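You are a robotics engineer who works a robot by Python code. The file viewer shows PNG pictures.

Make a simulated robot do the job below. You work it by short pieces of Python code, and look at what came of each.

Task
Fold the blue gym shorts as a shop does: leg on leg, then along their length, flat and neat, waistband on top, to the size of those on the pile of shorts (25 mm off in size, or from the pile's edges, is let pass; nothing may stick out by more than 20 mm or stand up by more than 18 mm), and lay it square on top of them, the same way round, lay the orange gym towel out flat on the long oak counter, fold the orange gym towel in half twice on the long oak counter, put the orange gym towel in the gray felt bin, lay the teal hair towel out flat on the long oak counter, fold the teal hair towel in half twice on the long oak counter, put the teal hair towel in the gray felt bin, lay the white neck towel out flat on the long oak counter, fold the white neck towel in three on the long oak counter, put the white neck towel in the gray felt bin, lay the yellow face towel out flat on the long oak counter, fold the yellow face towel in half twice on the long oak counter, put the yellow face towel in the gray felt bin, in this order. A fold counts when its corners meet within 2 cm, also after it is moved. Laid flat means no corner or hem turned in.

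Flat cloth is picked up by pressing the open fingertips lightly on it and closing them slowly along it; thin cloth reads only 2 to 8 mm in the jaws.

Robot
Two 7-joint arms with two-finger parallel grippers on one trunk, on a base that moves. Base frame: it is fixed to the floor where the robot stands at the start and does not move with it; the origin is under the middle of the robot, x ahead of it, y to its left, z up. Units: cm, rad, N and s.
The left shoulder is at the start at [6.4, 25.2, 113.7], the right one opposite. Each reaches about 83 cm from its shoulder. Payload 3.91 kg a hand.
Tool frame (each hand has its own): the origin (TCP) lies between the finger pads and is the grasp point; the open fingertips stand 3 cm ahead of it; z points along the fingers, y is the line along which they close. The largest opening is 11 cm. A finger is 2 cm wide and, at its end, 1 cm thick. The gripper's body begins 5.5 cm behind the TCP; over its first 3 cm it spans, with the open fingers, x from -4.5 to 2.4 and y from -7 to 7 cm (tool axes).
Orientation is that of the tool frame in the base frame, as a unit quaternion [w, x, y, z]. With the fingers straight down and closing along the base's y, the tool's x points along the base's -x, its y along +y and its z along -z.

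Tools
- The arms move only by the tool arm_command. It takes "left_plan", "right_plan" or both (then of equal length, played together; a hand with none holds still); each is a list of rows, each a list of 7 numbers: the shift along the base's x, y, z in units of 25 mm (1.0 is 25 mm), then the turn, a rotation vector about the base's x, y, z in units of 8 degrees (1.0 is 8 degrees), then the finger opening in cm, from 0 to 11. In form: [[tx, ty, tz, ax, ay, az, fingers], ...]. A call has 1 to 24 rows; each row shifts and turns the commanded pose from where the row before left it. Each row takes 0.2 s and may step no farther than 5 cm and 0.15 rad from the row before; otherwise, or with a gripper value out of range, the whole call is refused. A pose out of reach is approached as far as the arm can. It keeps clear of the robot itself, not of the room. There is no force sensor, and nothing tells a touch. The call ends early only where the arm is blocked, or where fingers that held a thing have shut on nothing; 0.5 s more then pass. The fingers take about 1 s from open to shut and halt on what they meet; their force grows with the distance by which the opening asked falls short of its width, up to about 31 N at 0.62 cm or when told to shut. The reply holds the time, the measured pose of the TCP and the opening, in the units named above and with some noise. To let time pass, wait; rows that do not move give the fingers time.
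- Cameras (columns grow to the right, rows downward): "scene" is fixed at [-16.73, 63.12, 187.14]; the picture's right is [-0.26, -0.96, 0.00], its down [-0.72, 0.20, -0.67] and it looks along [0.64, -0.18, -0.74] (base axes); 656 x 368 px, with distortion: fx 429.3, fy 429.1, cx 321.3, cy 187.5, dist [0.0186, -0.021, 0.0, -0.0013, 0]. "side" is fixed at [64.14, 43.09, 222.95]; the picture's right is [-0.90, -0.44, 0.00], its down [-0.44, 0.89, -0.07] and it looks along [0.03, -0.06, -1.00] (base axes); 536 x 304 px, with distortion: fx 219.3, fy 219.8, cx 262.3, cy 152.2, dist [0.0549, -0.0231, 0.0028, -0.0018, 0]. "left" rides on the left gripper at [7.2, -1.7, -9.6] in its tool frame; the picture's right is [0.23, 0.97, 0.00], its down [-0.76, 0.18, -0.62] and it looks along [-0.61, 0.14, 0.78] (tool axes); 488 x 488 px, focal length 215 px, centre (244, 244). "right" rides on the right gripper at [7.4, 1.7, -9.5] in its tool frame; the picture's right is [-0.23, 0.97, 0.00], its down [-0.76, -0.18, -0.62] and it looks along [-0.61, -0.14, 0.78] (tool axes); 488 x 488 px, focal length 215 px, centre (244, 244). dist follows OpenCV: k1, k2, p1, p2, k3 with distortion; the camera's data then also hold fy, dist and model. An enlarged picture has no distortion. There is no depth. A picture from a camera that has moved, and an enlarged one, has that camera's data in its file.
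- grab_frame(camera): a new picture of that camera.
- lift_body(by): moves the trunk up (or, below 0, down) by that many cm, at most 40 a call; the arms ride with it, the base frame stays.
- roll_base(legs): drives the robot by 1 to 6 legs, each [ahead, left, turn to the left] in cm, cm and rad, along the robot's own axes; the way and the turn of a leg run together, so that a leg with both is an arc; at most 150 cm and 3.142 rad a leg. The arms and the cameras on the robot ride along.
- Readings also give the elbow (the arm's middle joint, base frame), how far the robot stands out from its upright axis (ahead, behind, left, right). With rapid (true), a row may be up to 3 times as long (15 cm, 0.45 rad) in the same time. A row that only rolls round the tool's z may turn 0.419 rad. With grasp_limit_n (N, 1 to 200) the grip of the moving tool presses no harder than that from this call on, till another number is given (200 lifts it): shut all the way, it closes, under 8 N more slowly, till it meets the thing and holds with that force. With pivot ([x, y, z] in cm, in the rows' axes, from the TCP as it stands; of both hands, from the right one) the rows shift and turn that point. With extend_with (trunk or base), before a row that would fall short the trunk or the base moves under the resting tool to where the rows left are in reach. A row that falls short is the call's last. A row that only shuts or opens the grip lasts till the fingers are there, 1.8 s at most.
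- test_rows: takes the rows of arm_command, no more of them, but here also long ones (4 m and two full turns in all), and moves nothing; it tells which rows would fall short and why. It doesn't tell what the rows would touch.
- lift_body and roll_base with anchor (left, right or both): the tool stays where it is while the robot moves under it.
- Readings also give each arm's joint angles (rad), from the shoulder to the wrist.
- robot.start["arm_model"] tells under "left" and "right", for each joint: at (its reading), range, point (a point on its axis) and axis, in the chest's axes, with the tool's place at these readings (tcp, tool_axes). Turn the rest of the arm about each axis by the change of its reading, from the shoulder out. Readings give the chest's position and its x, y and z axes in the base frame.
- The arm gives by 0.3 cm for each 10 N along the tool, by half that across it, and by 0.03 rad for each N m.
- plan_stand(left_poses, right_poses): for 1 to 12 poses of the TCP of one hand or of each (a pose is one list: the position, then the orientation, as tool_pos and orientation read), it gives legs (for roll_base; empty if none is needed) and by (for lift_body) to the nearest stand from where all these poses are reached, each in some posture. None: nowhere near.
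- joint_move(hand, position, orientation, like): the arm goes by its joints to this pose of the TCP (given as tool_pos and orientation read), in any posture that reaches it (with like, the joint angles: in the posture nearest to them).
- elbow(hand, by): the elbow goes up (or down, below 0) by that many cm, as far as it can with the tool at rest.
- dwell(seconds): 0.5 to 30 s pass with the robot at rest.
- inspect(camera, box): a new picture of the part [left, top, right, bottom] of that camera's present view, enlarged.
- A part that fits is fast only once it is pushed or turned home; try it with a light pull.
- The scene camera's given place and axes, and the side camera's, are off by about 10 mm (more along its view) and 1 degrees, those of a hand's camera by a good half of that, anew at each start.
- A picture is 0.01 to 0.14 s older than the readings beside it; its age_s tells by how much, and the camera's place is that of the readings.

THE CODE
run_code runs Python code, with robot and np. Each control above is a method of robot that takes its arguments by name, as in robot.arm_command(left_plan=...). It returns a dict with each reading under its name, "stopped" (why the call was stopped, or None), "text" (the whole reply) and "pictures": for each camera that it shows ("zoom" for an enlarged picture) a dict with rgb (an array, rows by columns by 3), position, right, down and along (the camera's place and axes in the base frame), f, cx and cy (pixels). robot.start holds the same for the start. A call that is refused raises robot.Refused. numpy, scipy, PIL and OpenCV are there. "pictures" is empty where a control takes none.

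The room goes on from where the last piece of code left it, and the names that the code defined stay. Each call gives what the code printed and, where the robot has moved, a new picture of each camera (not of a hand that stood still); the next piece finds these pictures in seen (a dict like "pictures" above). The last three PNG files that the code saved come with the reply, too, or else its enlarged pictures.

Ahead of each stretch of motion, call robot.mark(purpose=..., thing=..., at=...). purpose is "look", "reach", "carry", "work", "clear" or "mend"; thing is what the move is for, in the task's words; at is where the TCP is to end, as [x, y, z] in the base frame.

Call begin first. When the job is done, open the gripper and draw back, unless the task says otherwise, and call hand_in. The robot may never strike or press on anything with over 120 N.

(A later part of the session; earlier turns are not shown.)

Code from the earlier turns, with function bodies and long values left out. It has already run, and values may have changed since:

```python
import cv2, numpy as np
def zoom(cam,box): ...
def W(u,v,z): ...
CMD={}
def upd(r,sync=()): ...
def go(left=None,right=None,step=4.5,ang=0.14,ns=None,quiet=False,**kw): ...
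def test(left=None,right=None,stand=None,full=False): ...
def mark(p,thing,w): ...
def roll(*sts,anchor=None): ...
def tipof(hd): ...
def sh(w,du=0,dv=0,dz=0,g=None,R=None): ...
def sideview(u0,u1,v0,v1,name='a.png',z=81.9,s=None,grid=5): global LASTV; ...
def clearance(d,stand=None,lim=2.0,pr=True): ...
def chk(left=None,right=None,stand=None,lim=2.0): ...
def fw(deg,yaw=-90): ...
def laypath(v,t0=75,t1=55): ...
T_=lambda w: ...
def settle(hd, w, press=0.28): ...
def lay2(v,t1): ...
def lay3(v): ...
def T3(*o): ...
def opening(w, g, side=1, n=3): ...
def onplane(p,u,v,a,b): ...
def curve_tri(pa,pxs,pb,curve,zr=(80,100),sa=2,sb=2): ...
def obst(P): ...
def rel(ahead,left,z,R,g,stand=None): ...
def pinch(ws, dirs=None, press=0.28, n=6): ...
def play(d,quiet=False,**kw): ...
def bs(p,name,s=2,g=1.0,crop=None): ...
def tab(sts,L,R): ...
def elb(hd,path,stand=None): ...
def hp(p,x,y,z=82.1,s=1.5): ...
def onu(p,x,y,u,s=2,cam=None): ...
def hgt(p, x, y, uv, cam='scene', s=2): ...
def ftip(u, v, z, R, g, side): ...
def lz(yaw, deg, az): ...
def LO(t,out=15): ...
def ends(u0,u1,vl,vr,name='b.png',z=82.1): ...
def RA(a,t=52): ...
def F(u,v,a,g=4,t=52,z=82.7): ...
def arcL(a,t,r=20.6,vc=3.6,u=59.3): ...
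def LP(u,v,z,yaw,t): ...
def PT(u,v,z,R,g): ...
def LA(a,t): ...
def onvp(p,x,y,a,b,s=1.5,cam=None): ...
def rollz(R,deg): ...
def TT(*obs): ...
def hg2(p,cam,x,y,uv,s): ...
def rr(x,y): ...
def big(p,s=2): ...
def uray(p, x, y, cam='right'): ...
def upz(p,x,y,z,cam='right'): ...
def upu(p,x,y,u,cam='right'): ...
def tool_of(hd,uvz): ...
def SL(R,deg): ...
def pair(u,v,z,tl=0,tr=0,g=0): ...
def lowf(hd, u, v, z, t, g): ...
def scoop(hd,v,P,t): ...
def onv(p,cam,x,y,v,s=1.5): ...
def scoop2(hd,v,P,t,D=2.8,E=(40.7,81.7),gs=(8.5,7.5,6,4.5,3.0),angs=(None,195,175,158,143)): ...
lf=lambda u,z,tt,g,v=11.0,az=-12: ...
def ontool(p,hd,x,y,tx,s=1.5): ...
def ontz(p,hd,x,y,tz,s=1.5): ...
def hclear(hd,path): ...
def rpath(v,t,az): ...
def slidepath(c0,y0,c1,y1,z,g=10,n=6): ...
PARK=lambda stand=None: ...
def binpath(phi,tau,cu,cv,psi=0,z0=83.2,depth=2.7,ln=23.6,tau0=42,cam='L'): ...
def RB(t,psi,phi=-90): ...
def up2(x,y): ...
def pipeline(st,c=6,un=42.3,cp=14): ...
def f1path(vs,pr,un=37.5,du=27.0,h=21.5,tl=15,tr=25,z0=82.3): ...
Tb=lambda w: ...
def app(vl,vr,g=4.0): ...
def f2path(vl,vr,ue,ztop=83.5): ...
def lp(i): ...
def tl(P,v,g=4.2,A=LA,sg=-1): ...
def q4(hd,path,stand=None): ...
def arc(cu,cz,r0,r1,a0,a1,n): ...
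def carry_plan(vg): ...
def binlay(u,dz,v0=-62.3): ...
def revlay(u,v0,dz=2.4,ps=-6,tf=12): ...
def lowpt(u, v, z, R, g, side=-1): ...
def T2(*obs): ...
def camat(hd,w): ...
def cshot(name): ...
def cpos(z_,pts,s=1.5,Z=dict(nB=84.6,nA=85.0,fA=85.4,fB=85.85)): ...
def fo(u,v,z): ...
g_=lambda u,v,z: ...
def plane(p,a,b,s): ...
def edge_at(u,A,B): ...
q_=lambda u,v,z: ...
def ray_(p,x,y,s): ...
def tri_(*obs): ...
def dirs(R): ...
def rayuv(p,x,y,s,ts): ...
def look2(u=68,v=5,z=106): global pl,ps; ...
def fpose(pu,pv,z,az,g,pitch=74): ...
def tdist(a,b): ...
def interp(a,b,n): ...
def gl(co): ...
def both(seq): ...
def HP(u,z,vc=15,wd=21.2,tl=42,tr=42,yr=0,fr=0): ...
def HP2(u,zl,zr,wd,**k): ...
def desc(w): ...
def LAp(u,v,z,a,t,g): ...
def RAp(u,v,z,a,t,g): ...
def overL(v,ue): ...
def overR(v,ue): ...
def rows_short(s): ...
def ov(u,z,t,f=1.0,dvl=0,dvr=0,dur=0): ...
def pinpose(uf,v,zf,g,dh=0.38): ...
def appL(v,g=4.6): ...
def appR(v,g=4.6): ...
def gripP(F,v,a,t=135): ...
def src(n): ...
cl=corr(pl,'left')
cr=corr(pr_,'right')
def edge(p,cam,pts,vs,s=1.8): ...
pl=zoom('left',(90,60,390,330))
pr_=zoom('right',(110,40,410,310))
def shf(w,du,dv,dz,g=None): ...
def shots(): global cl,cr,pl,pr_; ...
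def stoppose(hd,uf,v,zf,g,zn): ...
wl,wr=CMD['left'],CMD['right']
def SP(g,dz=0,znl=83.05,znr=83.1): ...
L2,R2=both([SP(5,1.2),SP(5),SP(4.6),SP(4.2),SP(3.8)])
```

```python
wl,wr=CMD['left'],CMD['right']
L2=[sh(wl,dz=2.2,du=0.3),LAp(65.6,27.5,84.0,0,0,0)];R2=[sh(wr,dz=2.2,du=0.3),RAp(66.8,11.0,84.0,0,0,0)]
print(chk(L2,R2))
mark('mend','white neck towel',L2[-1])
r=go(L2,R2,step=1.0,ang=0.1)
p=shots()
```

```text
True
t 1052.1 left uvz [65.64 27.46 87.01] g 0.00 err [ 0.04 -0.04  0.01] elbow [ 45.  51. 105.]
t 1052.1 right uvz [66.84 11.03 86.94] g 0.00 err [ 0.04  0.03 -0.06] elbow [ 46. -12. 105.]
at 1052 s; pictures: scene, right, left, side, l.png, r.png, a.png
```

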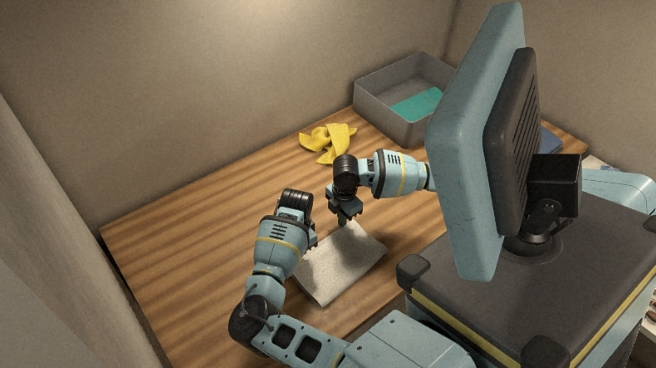

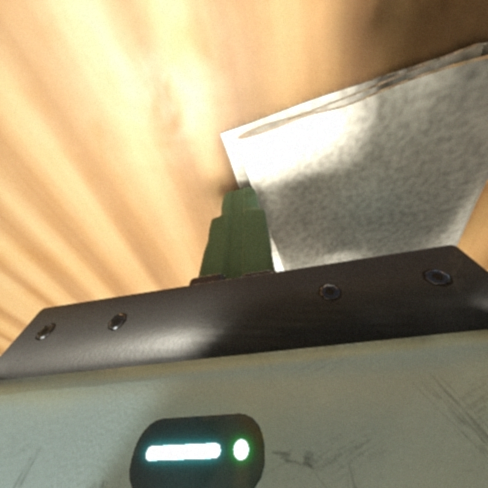

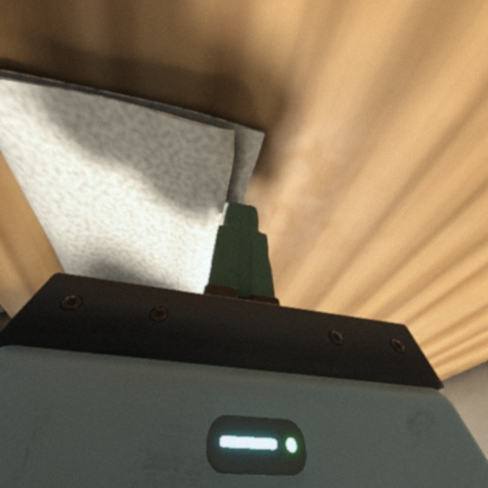

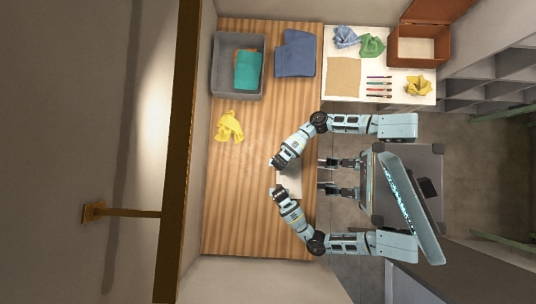

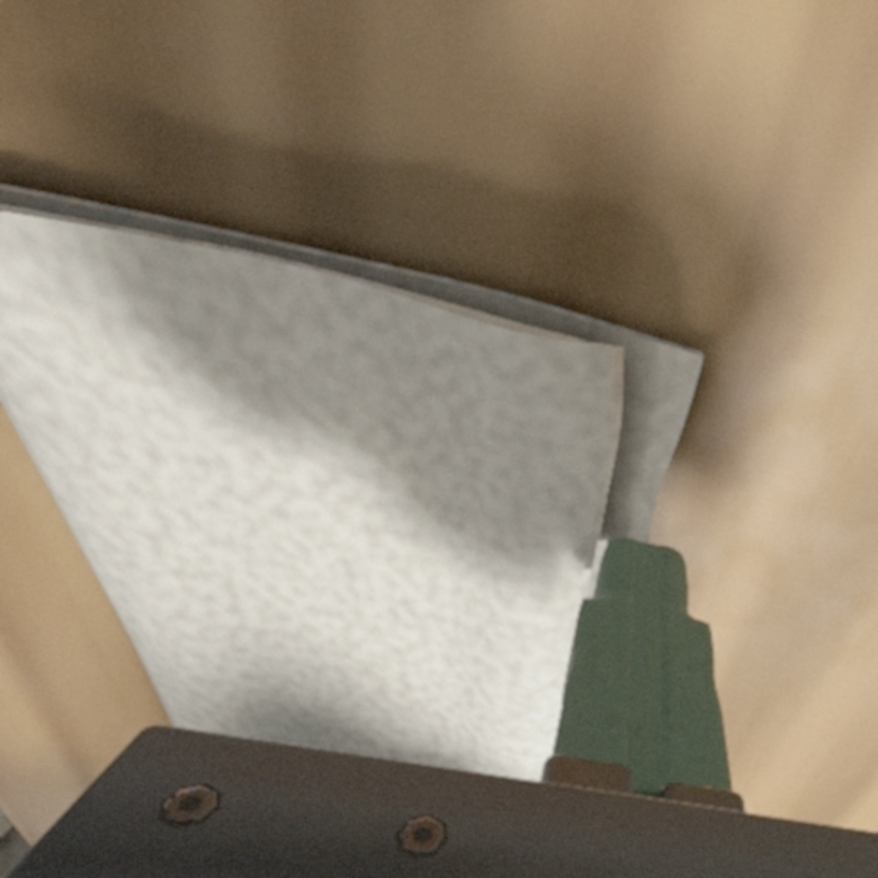

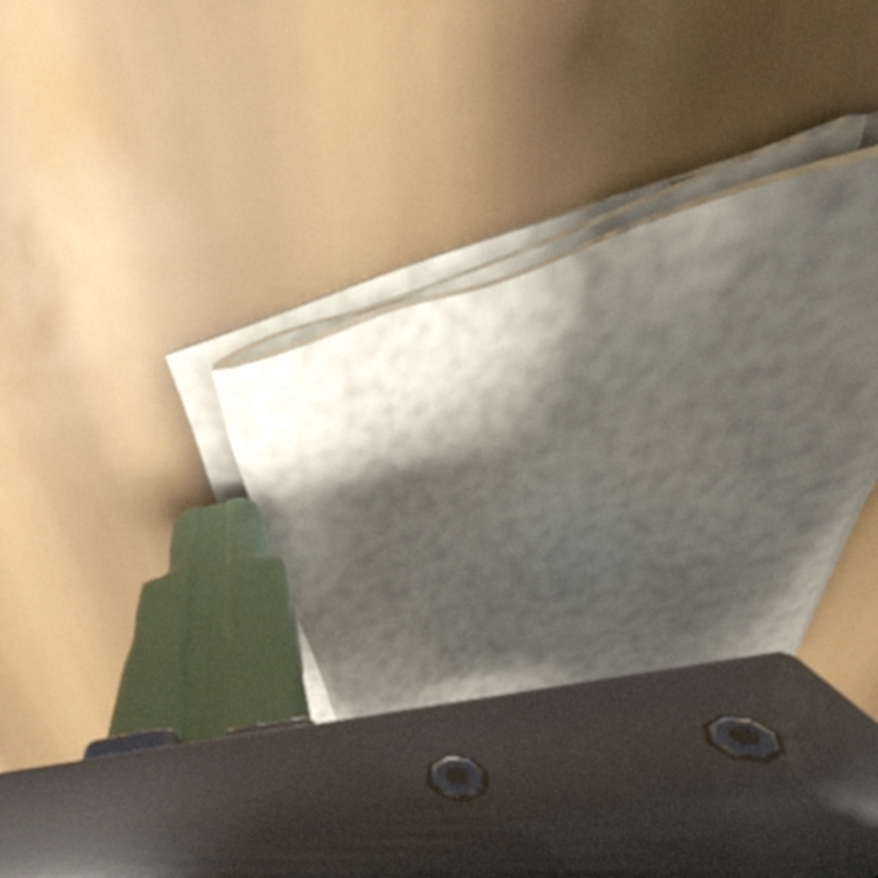

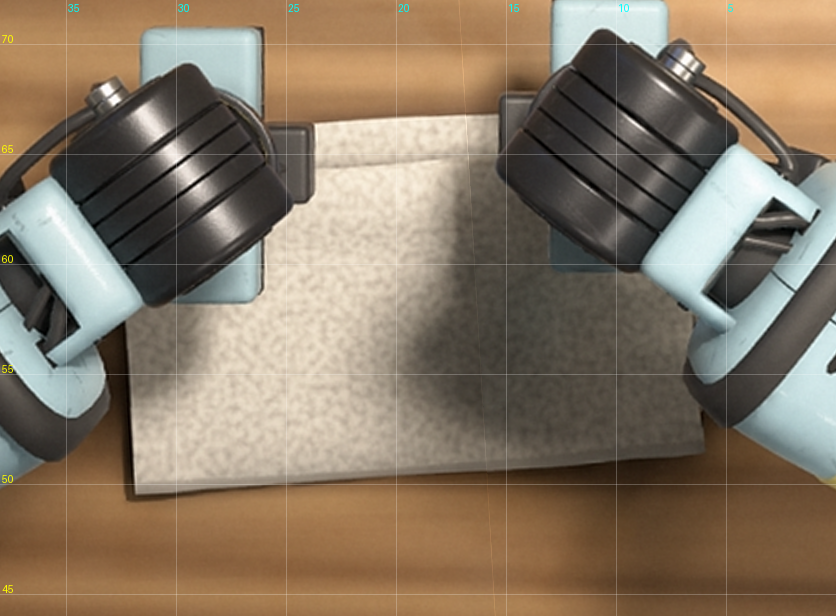

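```python
for nm,x,y,z in [('apex',590,570,82.9),('apex',622,400,82.9),('hem',650,535,82.05),('hem',703,353,82.05)]:
    print('L',nm,hp(cl,x,y,z,1.8).round(1))
for nm,x,y,z in [('apex',245,490,82.9),('apex',212,370,82.9),('apex',325,690,82.9),('hem',216,500,82.05),('hem',165,357,82.05),('hem',310,715,82.05)]:
    print('R',nm,hp(cr,x,y,z,1.8).round(1))
print('tipsL',ontz(pl,'left',605,542,3,1.8),ontz(pl,'left',685,555,3,1.8),'R',ontz(pr_,'right',175,517,3,1.8),ontz(pr_,'right',258,503,3,1.8))
```

```text
L apex [64.3 26.4]
L apex [64.3 31.1]
L hem [65.8 27.4]
L hem [65.9 32.3]
R apex [66.1  9.8]
R apex [66.2  7.1]
R apex [65.  16.7]
R hem [66.9 10.2]
R hem [67.2  6.7]
R hem [65.7 18.5]
tipsL [ 0.54 -1.15  3.  ] [0.64 0.89 3.  ] R [ 1.4  -0.84  3.  ] [1.29 1.06 3.  ]
at 1052 s; pictures: none, as the robot has not moved
```

```python
def DP(ul,ur,dz=0,vl_=27.5,vr_=12.5): return LAp(ul,vl_,81.75+dz,0,0,0),RAp(ur,vr_,81.85+dz,0,0,0)
L2,R2=both([DP(65.5,66.75,1.0),DP(65.5,66.75),DP(63,64),DP(50,50)])
print(chk(L2,R2))
mark('mend','white neck towel',L2[-1])
r=go(L2[:2],R2[:2],step=0.6,ang=0.1)
r=go(L2[2:],R2[2:],step=[0.8,1.5],ang=0.1)
p=shots()
```

```text
True
t 1053.7 left uvz [65.52 27.46 84.87] g 0.00 err [ 0.02 -0.04  0.12] elbow [ 45.  51. 104.]
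t 1053.7 right uvz [66.77 12.52 85.24] g 0.00 err [0.02 0.02 0.39] elbow [ 46. -10. 105.]
t 1056.9 left uvz [50.15 27.54 84.94] g 0.00 err [0.15 0.04 0.19] elbow [ 40.  56. 101.]
t 1056.9 right uvz [50.22 12.61 85.28] g 0.00 err [0.22 0.11 0.43] elbow [ 41. -17. 100.]
at 1058 s; pictures: scene, right, left, side, l.png, r.png, a.png
```

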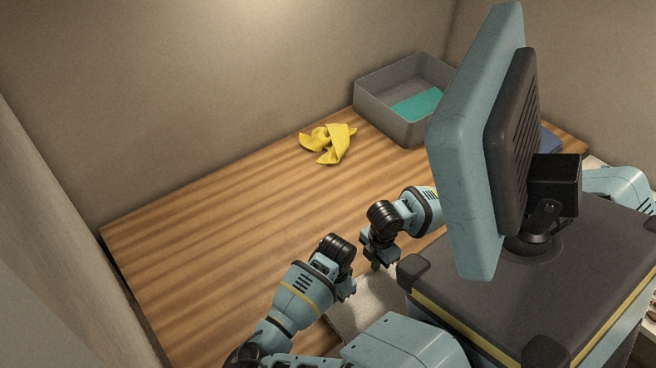

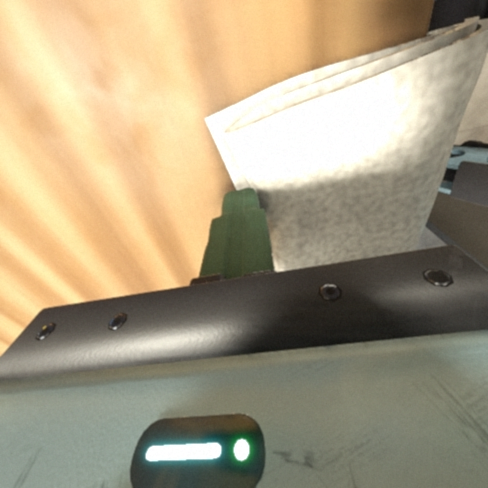

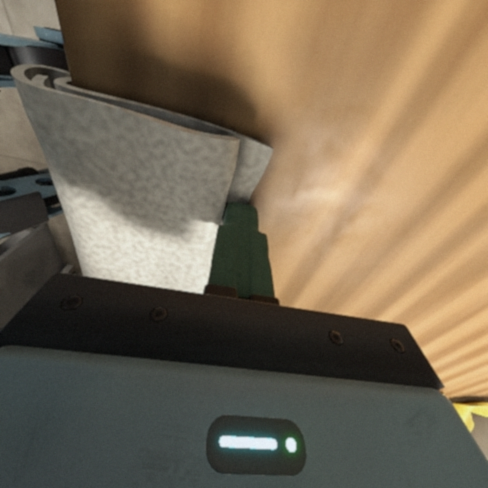

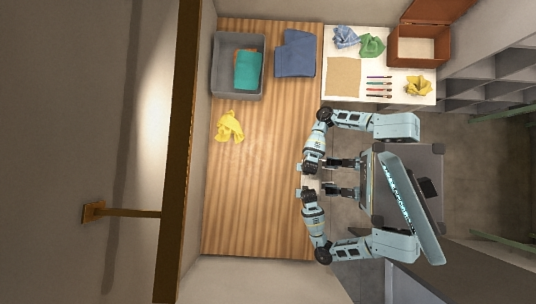

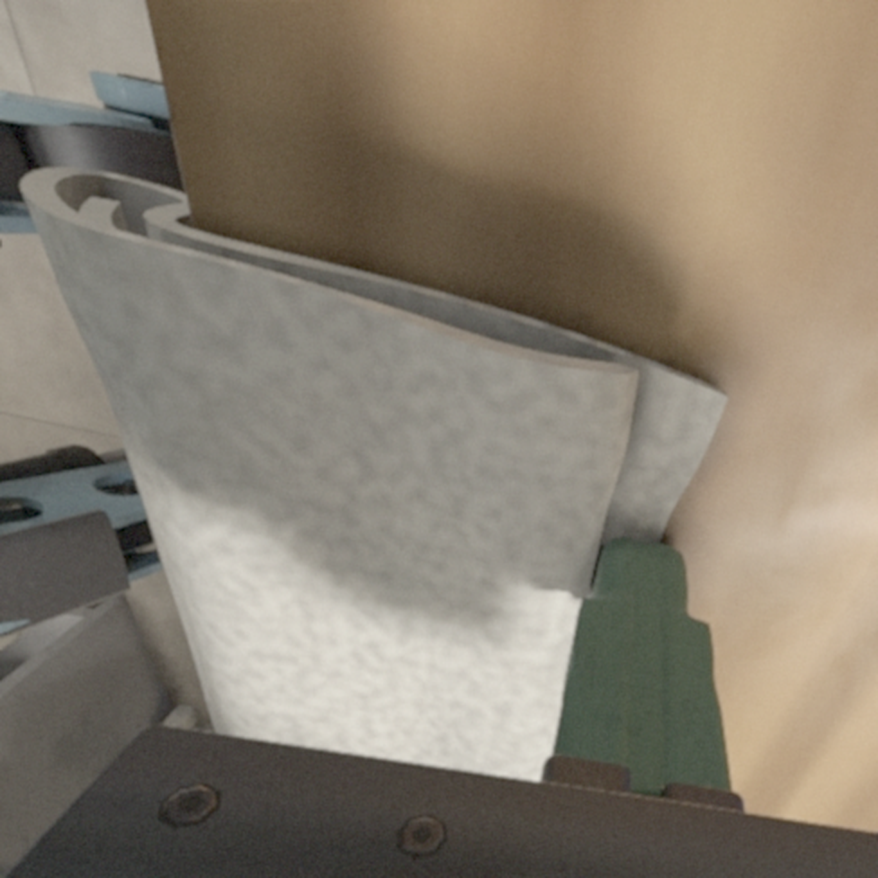

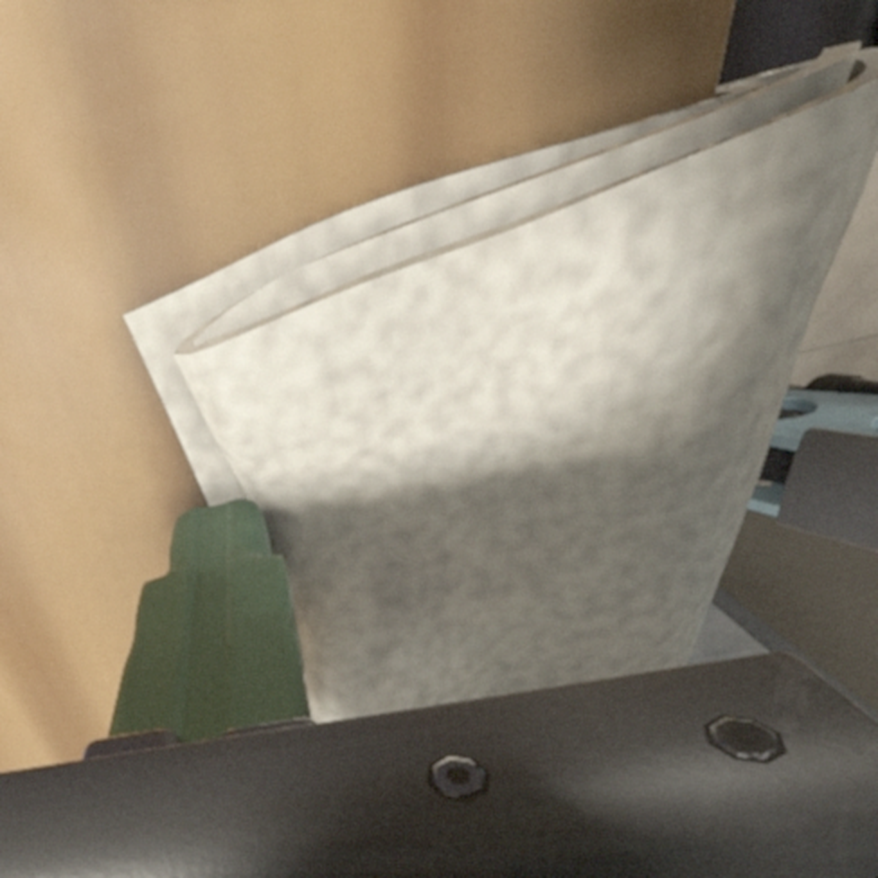

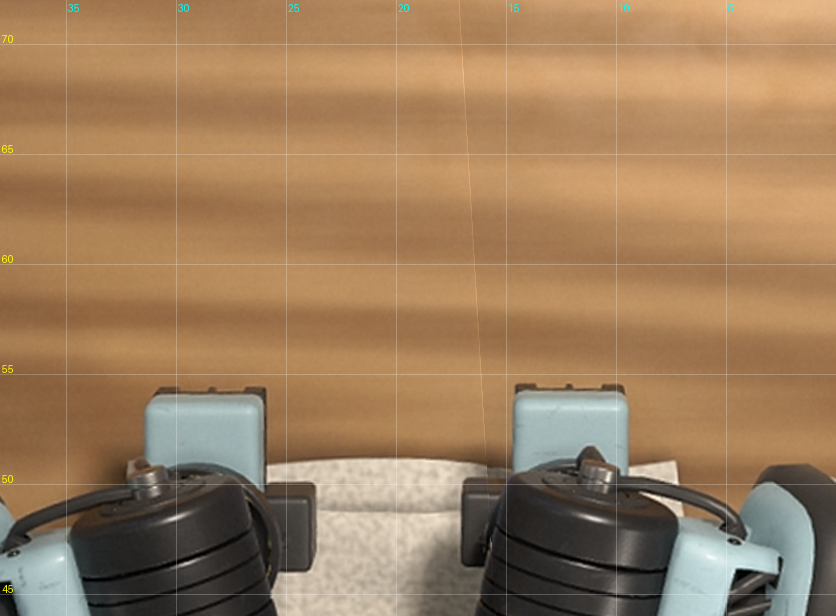

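```python
def DP(ul,ur,dz=0,vl_=27.5,vr_=12.5): return LAp(ul,vl_,81.72+dz,0,0,0),RAp(ur,vr_,81.97+dz,0,0,0)
L2,R2=both([DP(44.6,44.6)])
print(chk(L2,R2))
r=go(L2,R2,step=0.8,ang=0.1)
r=robot.dwell(seconds=1.0); upd(r)
p=shots()
```

```text
True
t 1059.3 left uvz [44.72 27.49 84.98] g 0.00 err [ 0.12 -0.01  0.26] elbow [ 38.  57. 100.]
t 1059.3 right uvz [44.76 12.55 85.32] g 0.00 err [0.16 0.05 0.35] elbow [ 41. -18. 100.]
at 1061 s; pictures: scene, right, left, side, l.png, r.png, a.png
```

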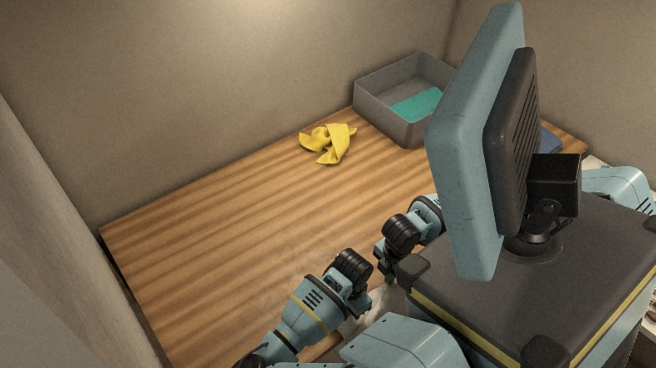

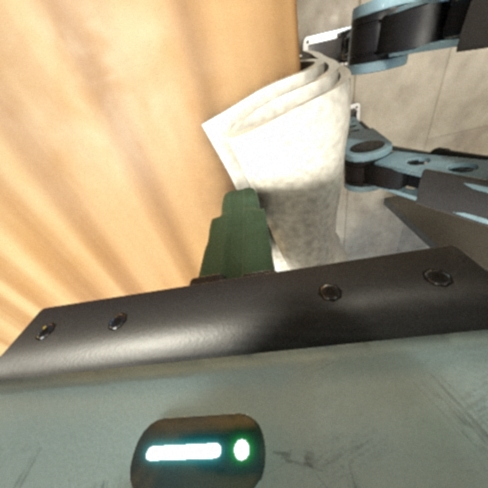

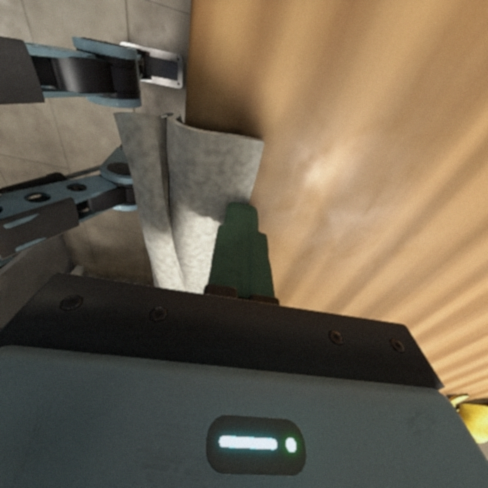

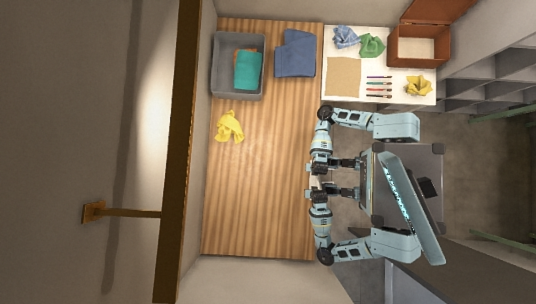

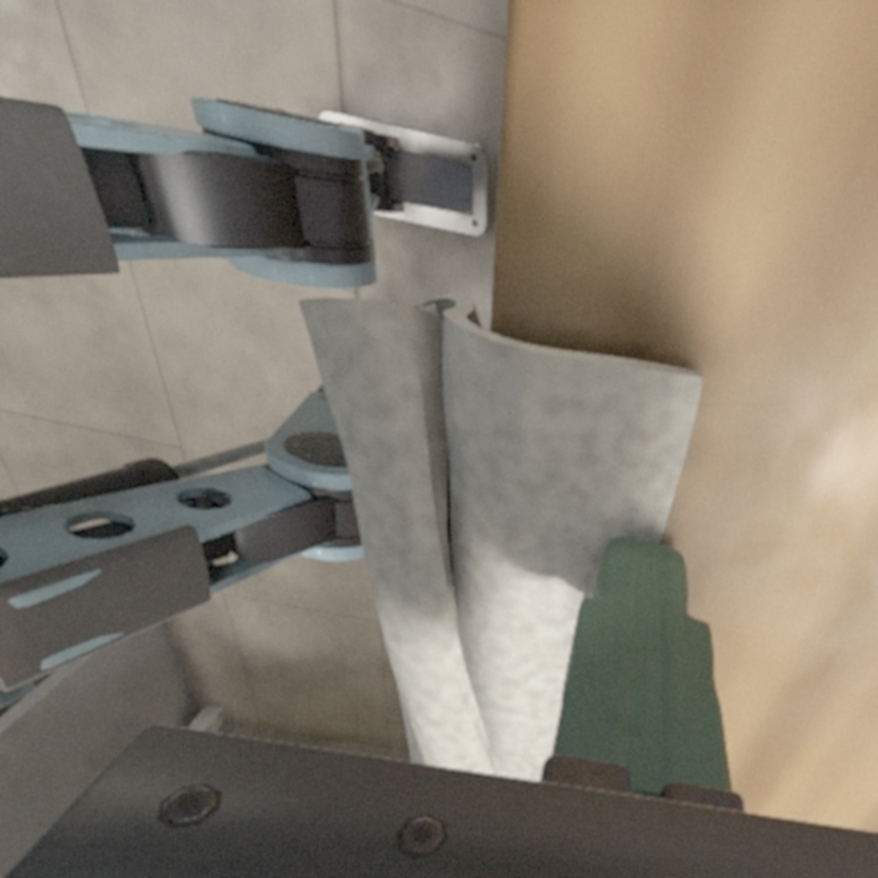

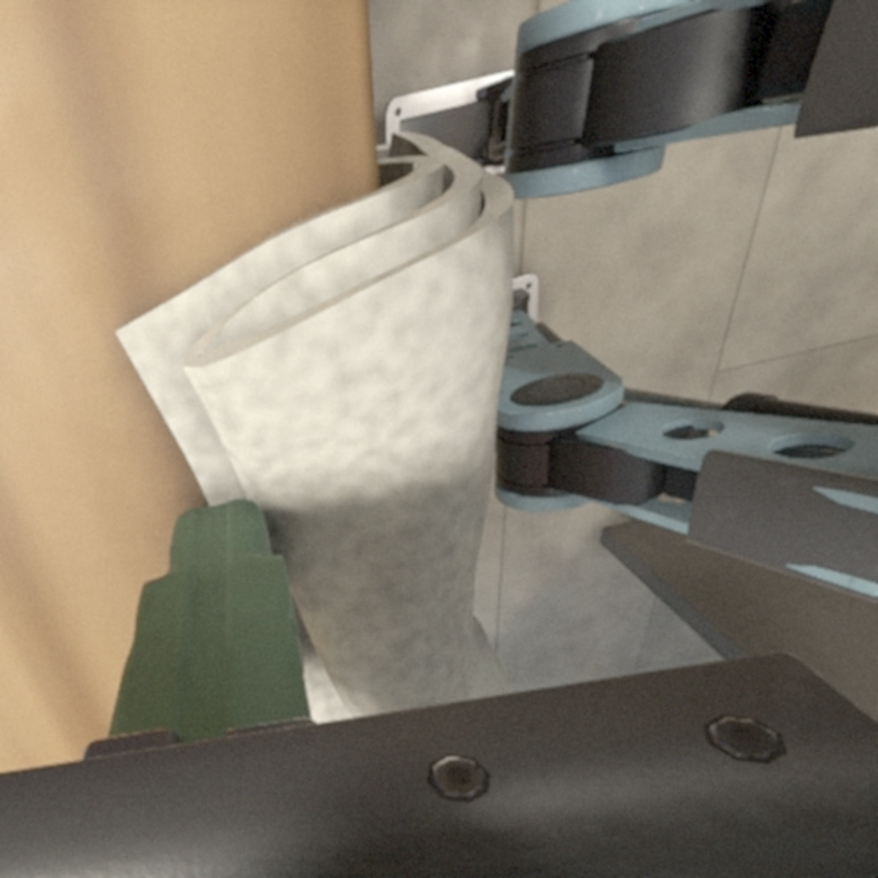

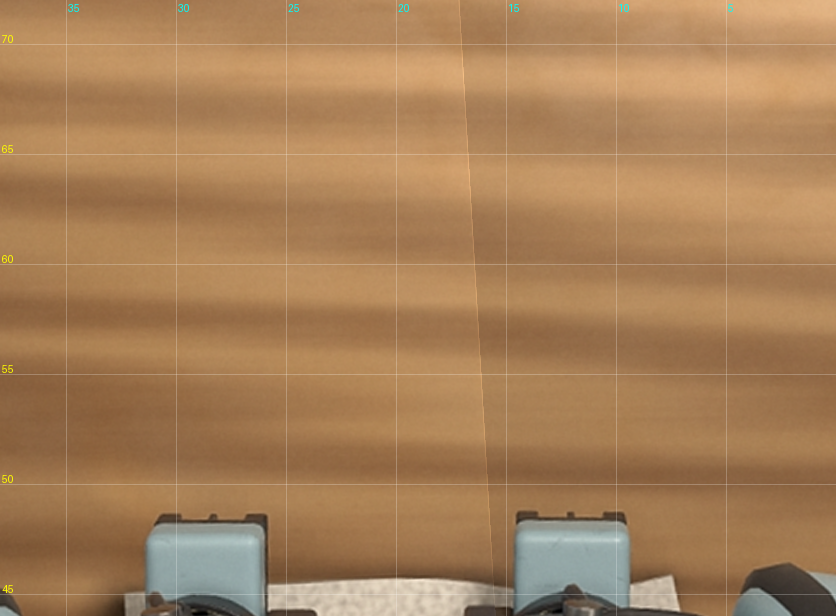

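```python
a,b=DP(52.5,52.5)
L2=[a,a];R2=[b,sh(b,dz=1.8)]
r=go(L2,R2,step=[1.0,0.9],ang=0.1)
p=shots()
```

```text
t 1064.1 left uvz [52.52 27.47 84.92] g 0.00 err [ 0.02 -0.03  0.2 ] elbow [ 41.  56. 101.]
t 1064.1 right uvz [52.44 12.48 86.72] g 0.00 err [-0.06 -0.02 -0.05] elbow [ 43. -17. 102.]
at 1064 s; pictures: scene, right, left, side, l.png, r.png, a.png
```

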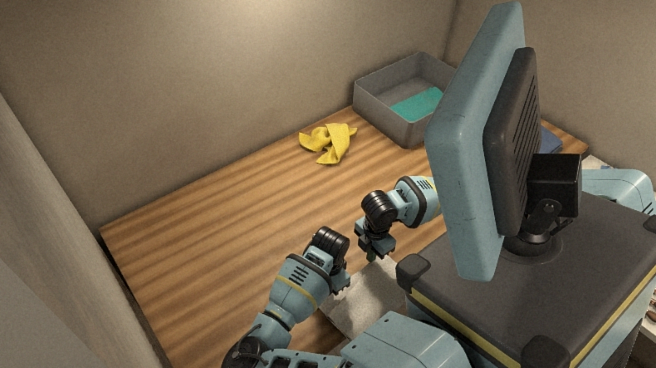

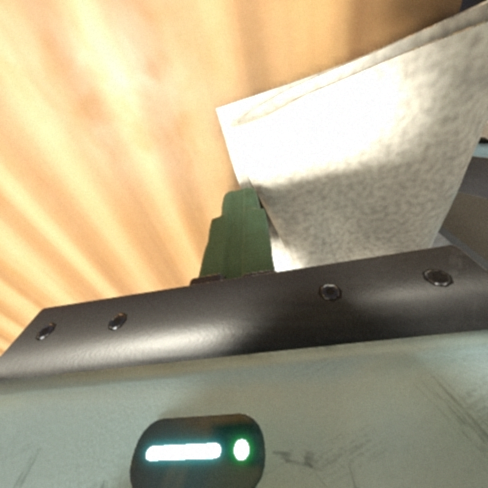

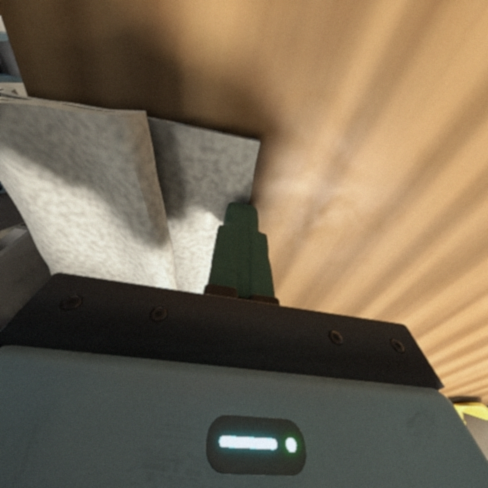

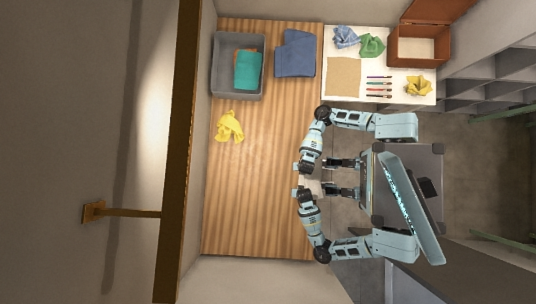

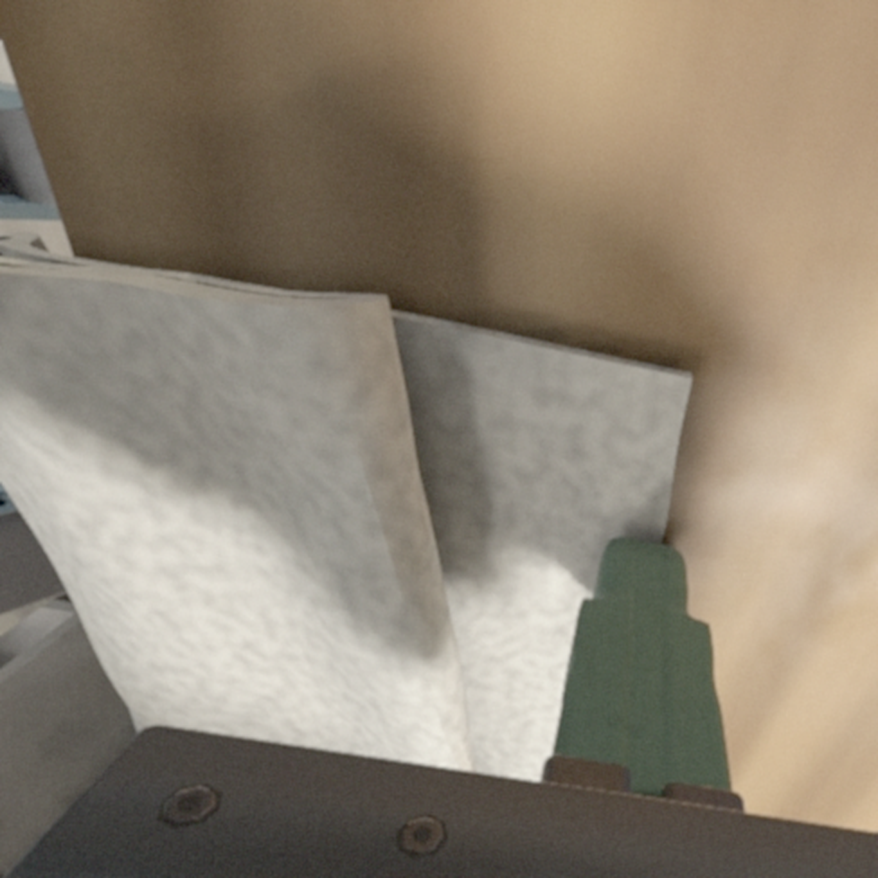

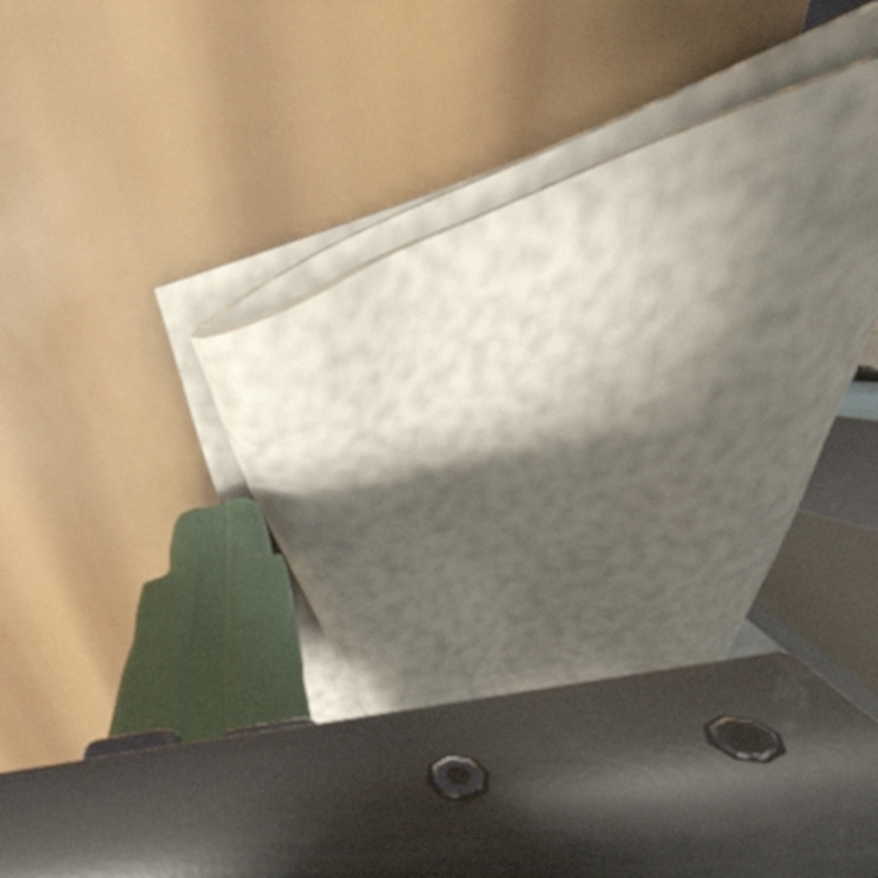

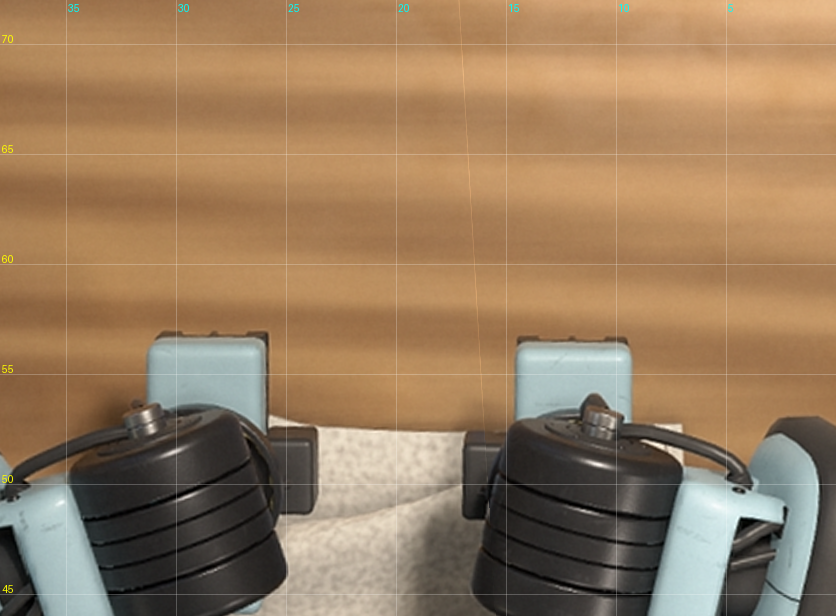

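```python
for nm,x,y,z in [('apex',255,500,82.9),('apex',325,640,82.9),('apex',365,715,82.9),('hem',217,495,82.05),('hem',155,288,82.05)]:
    print('R',nm,hp(cr,x,y,z,1.8).round(1))
def DP(ul,ur,dz=0,vl_=27.5,vr_=15.2): return LAp(ul,vl_,81.72+dz,0,0,0),RAp(ur,vr_,81.85+dz,0,0,0)
a,b=DP(52.5,52.4)
print(chk([a,a],[sh(b,dz=1.8),b]))
r=go([a,a],[sh(b,dz=1.8),b],step=[1.5,0.7],ang=0.1)
p=shots()
```

```text
R apex [51.5 11.4]
R apex [50.4 16. ]
R apex [49.6 19.2]
R hem [52.4 11.5]
R hem [52.6  6.9]
True
t 1065.5 left uvz [52.52 27.47 84.93] g 0.00 err [ 0.02 -0.03  0.21] elbow [ 41.  56. 101.]
t 1065.5 right uvz [52.41 15.2  85.06] g 0.00 err [ 0.01 -0.    0.21] elbow [ 43. -14. 101.]
at 1066 s; pictures: scene, right, side, l.png, r.png, a.png
```

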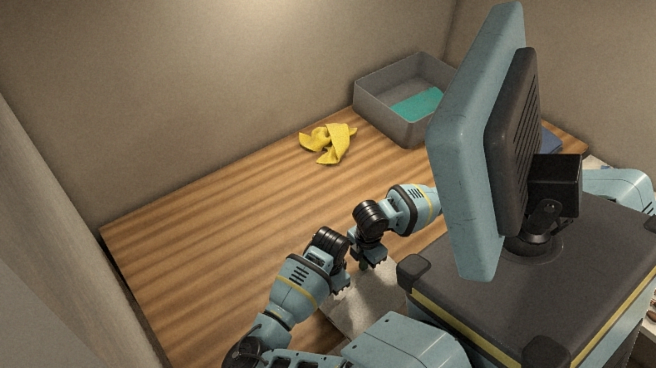

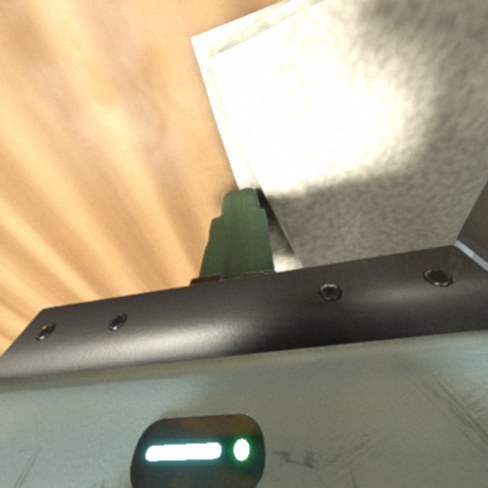

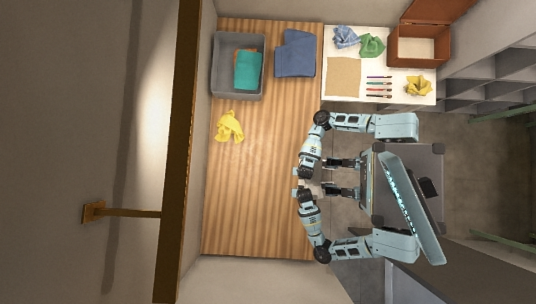

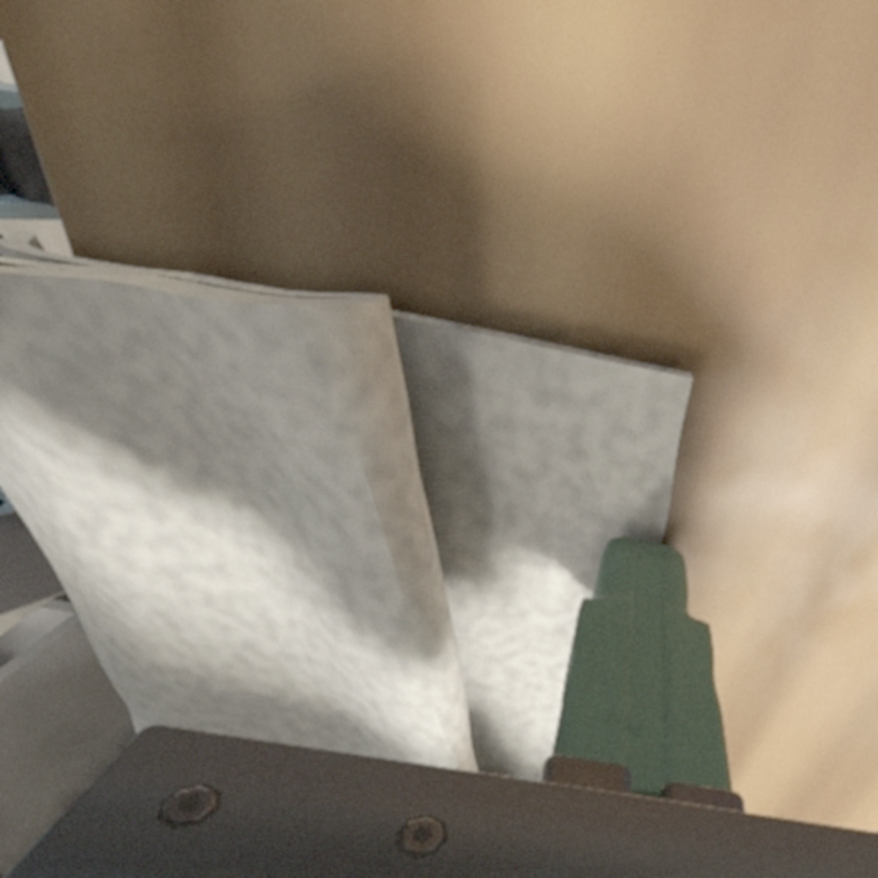

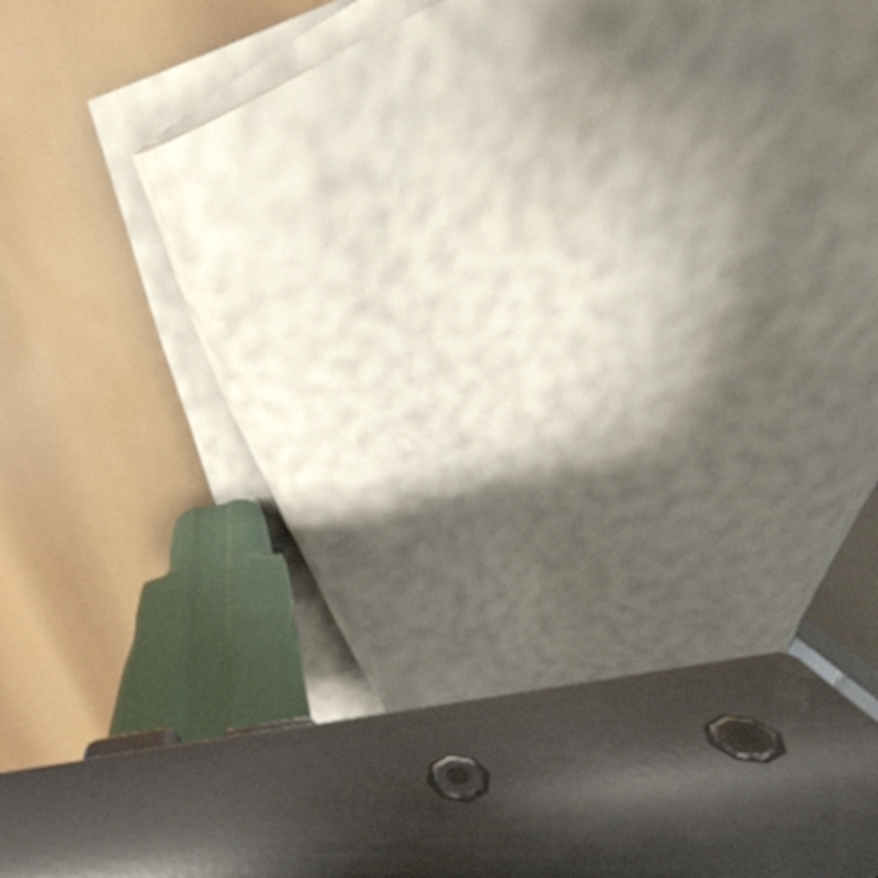

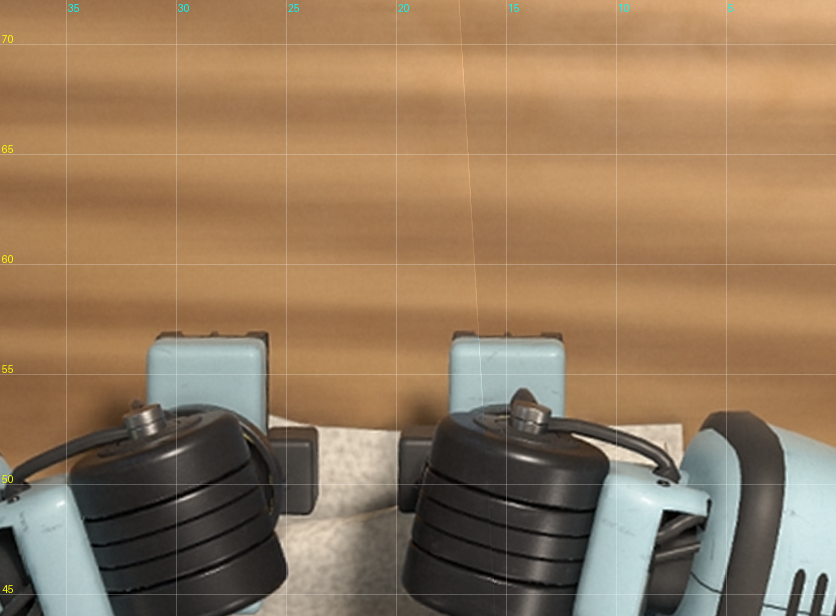

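```python
a,b=DP(44.0,44.2)
r=go([a],[b],step=1.0,ang=0.1)
r=robot.dwell(seconds=1.0); upd(r)
pl=zoom('left',(0,0,330,330)); bs(pl,'l.png',1.6,1.8)
pr_=zoom('right',(158,0,488,330)); bs(pr_,'r.png',1.6,1.5)
```

```text
t 1067.7 left uvz [44.12 27.48 84.98] g 0.00 err [ 0.12 -0.02  0.26] elbow [ 38.  58. 100.]
t 1067.7 right uvz [44.38 15.25 85.14] g 0.00 err [0.18 0.05 0.29] elbow [ 41. -15.  99.]
at 1069 s; pictures: scene, right, left, side, l.png, r.png
```

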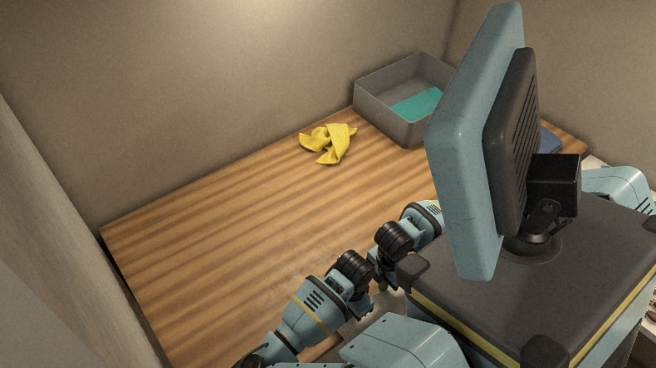

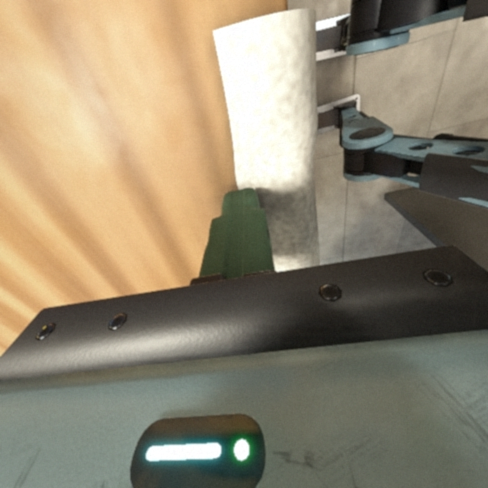

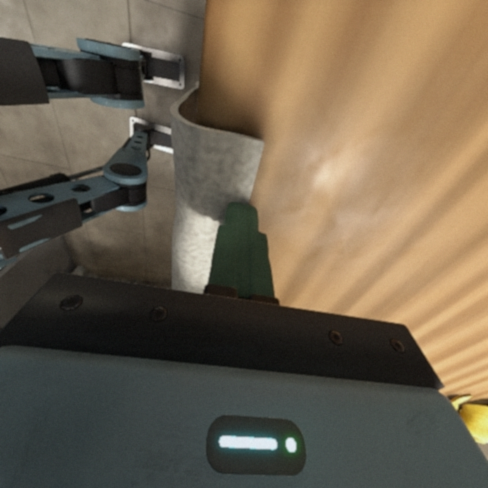

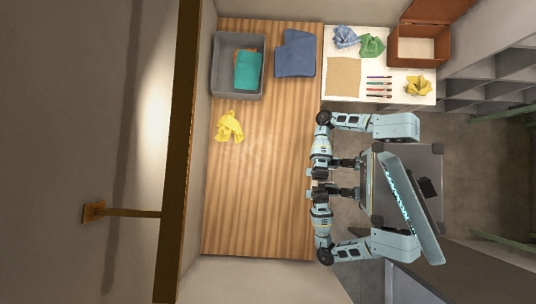

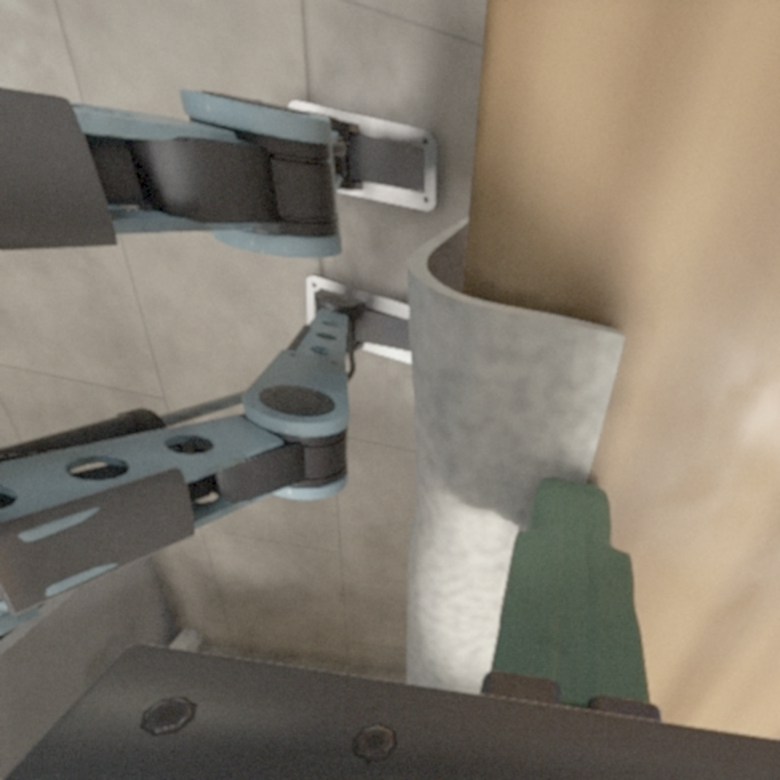

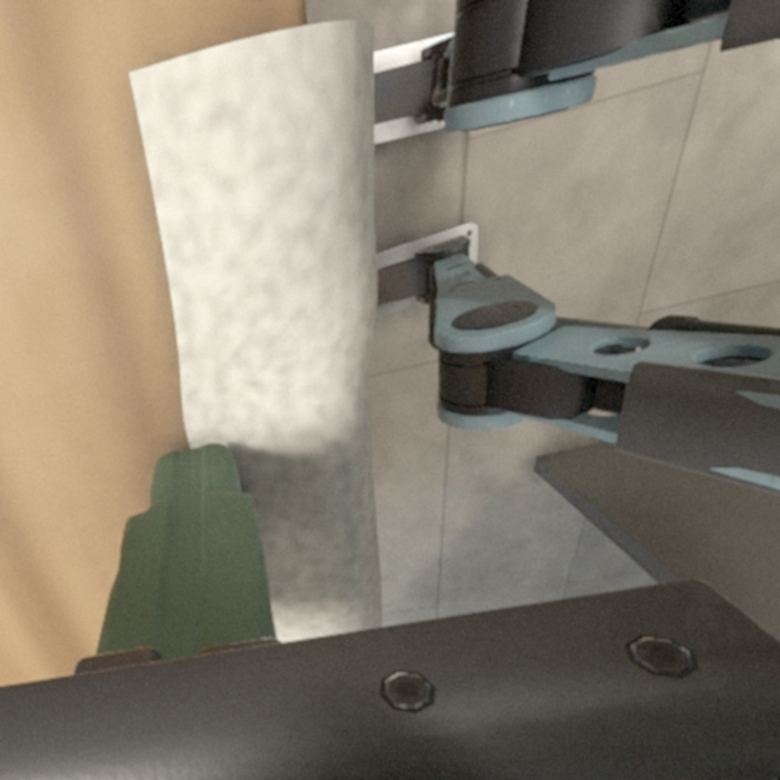

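```python
a,b=DP(63.4,64.0)
print(chk([a],[b]))
r=go([a],[b],step=1.3,ang=0.1)
pl=zoom('left',(0,0,330,330)); bs(pl,'l.png',1.6,1.8)
pr_=zoom('right',(158,0,488,330)); bs(pr_,'r.png',1.6,1.5)
p=sideview(30,72,0,38,'a.png')
```

```text
True
t 1075.1 left uvz [63.38 27.52 84.9 ] g 0.00 err [-0.02  0.02  0.18] elbow [ 44.  52. 104.]
t 1075.1 right uvz [63.89 15.3  85.05] g 0.00 err [-0.11  0.1   0.2 ] elbow [ 46. -10. 105.]
at 1076 s; pictures: scene, right, left, side, l.png, r.png, a.png
```

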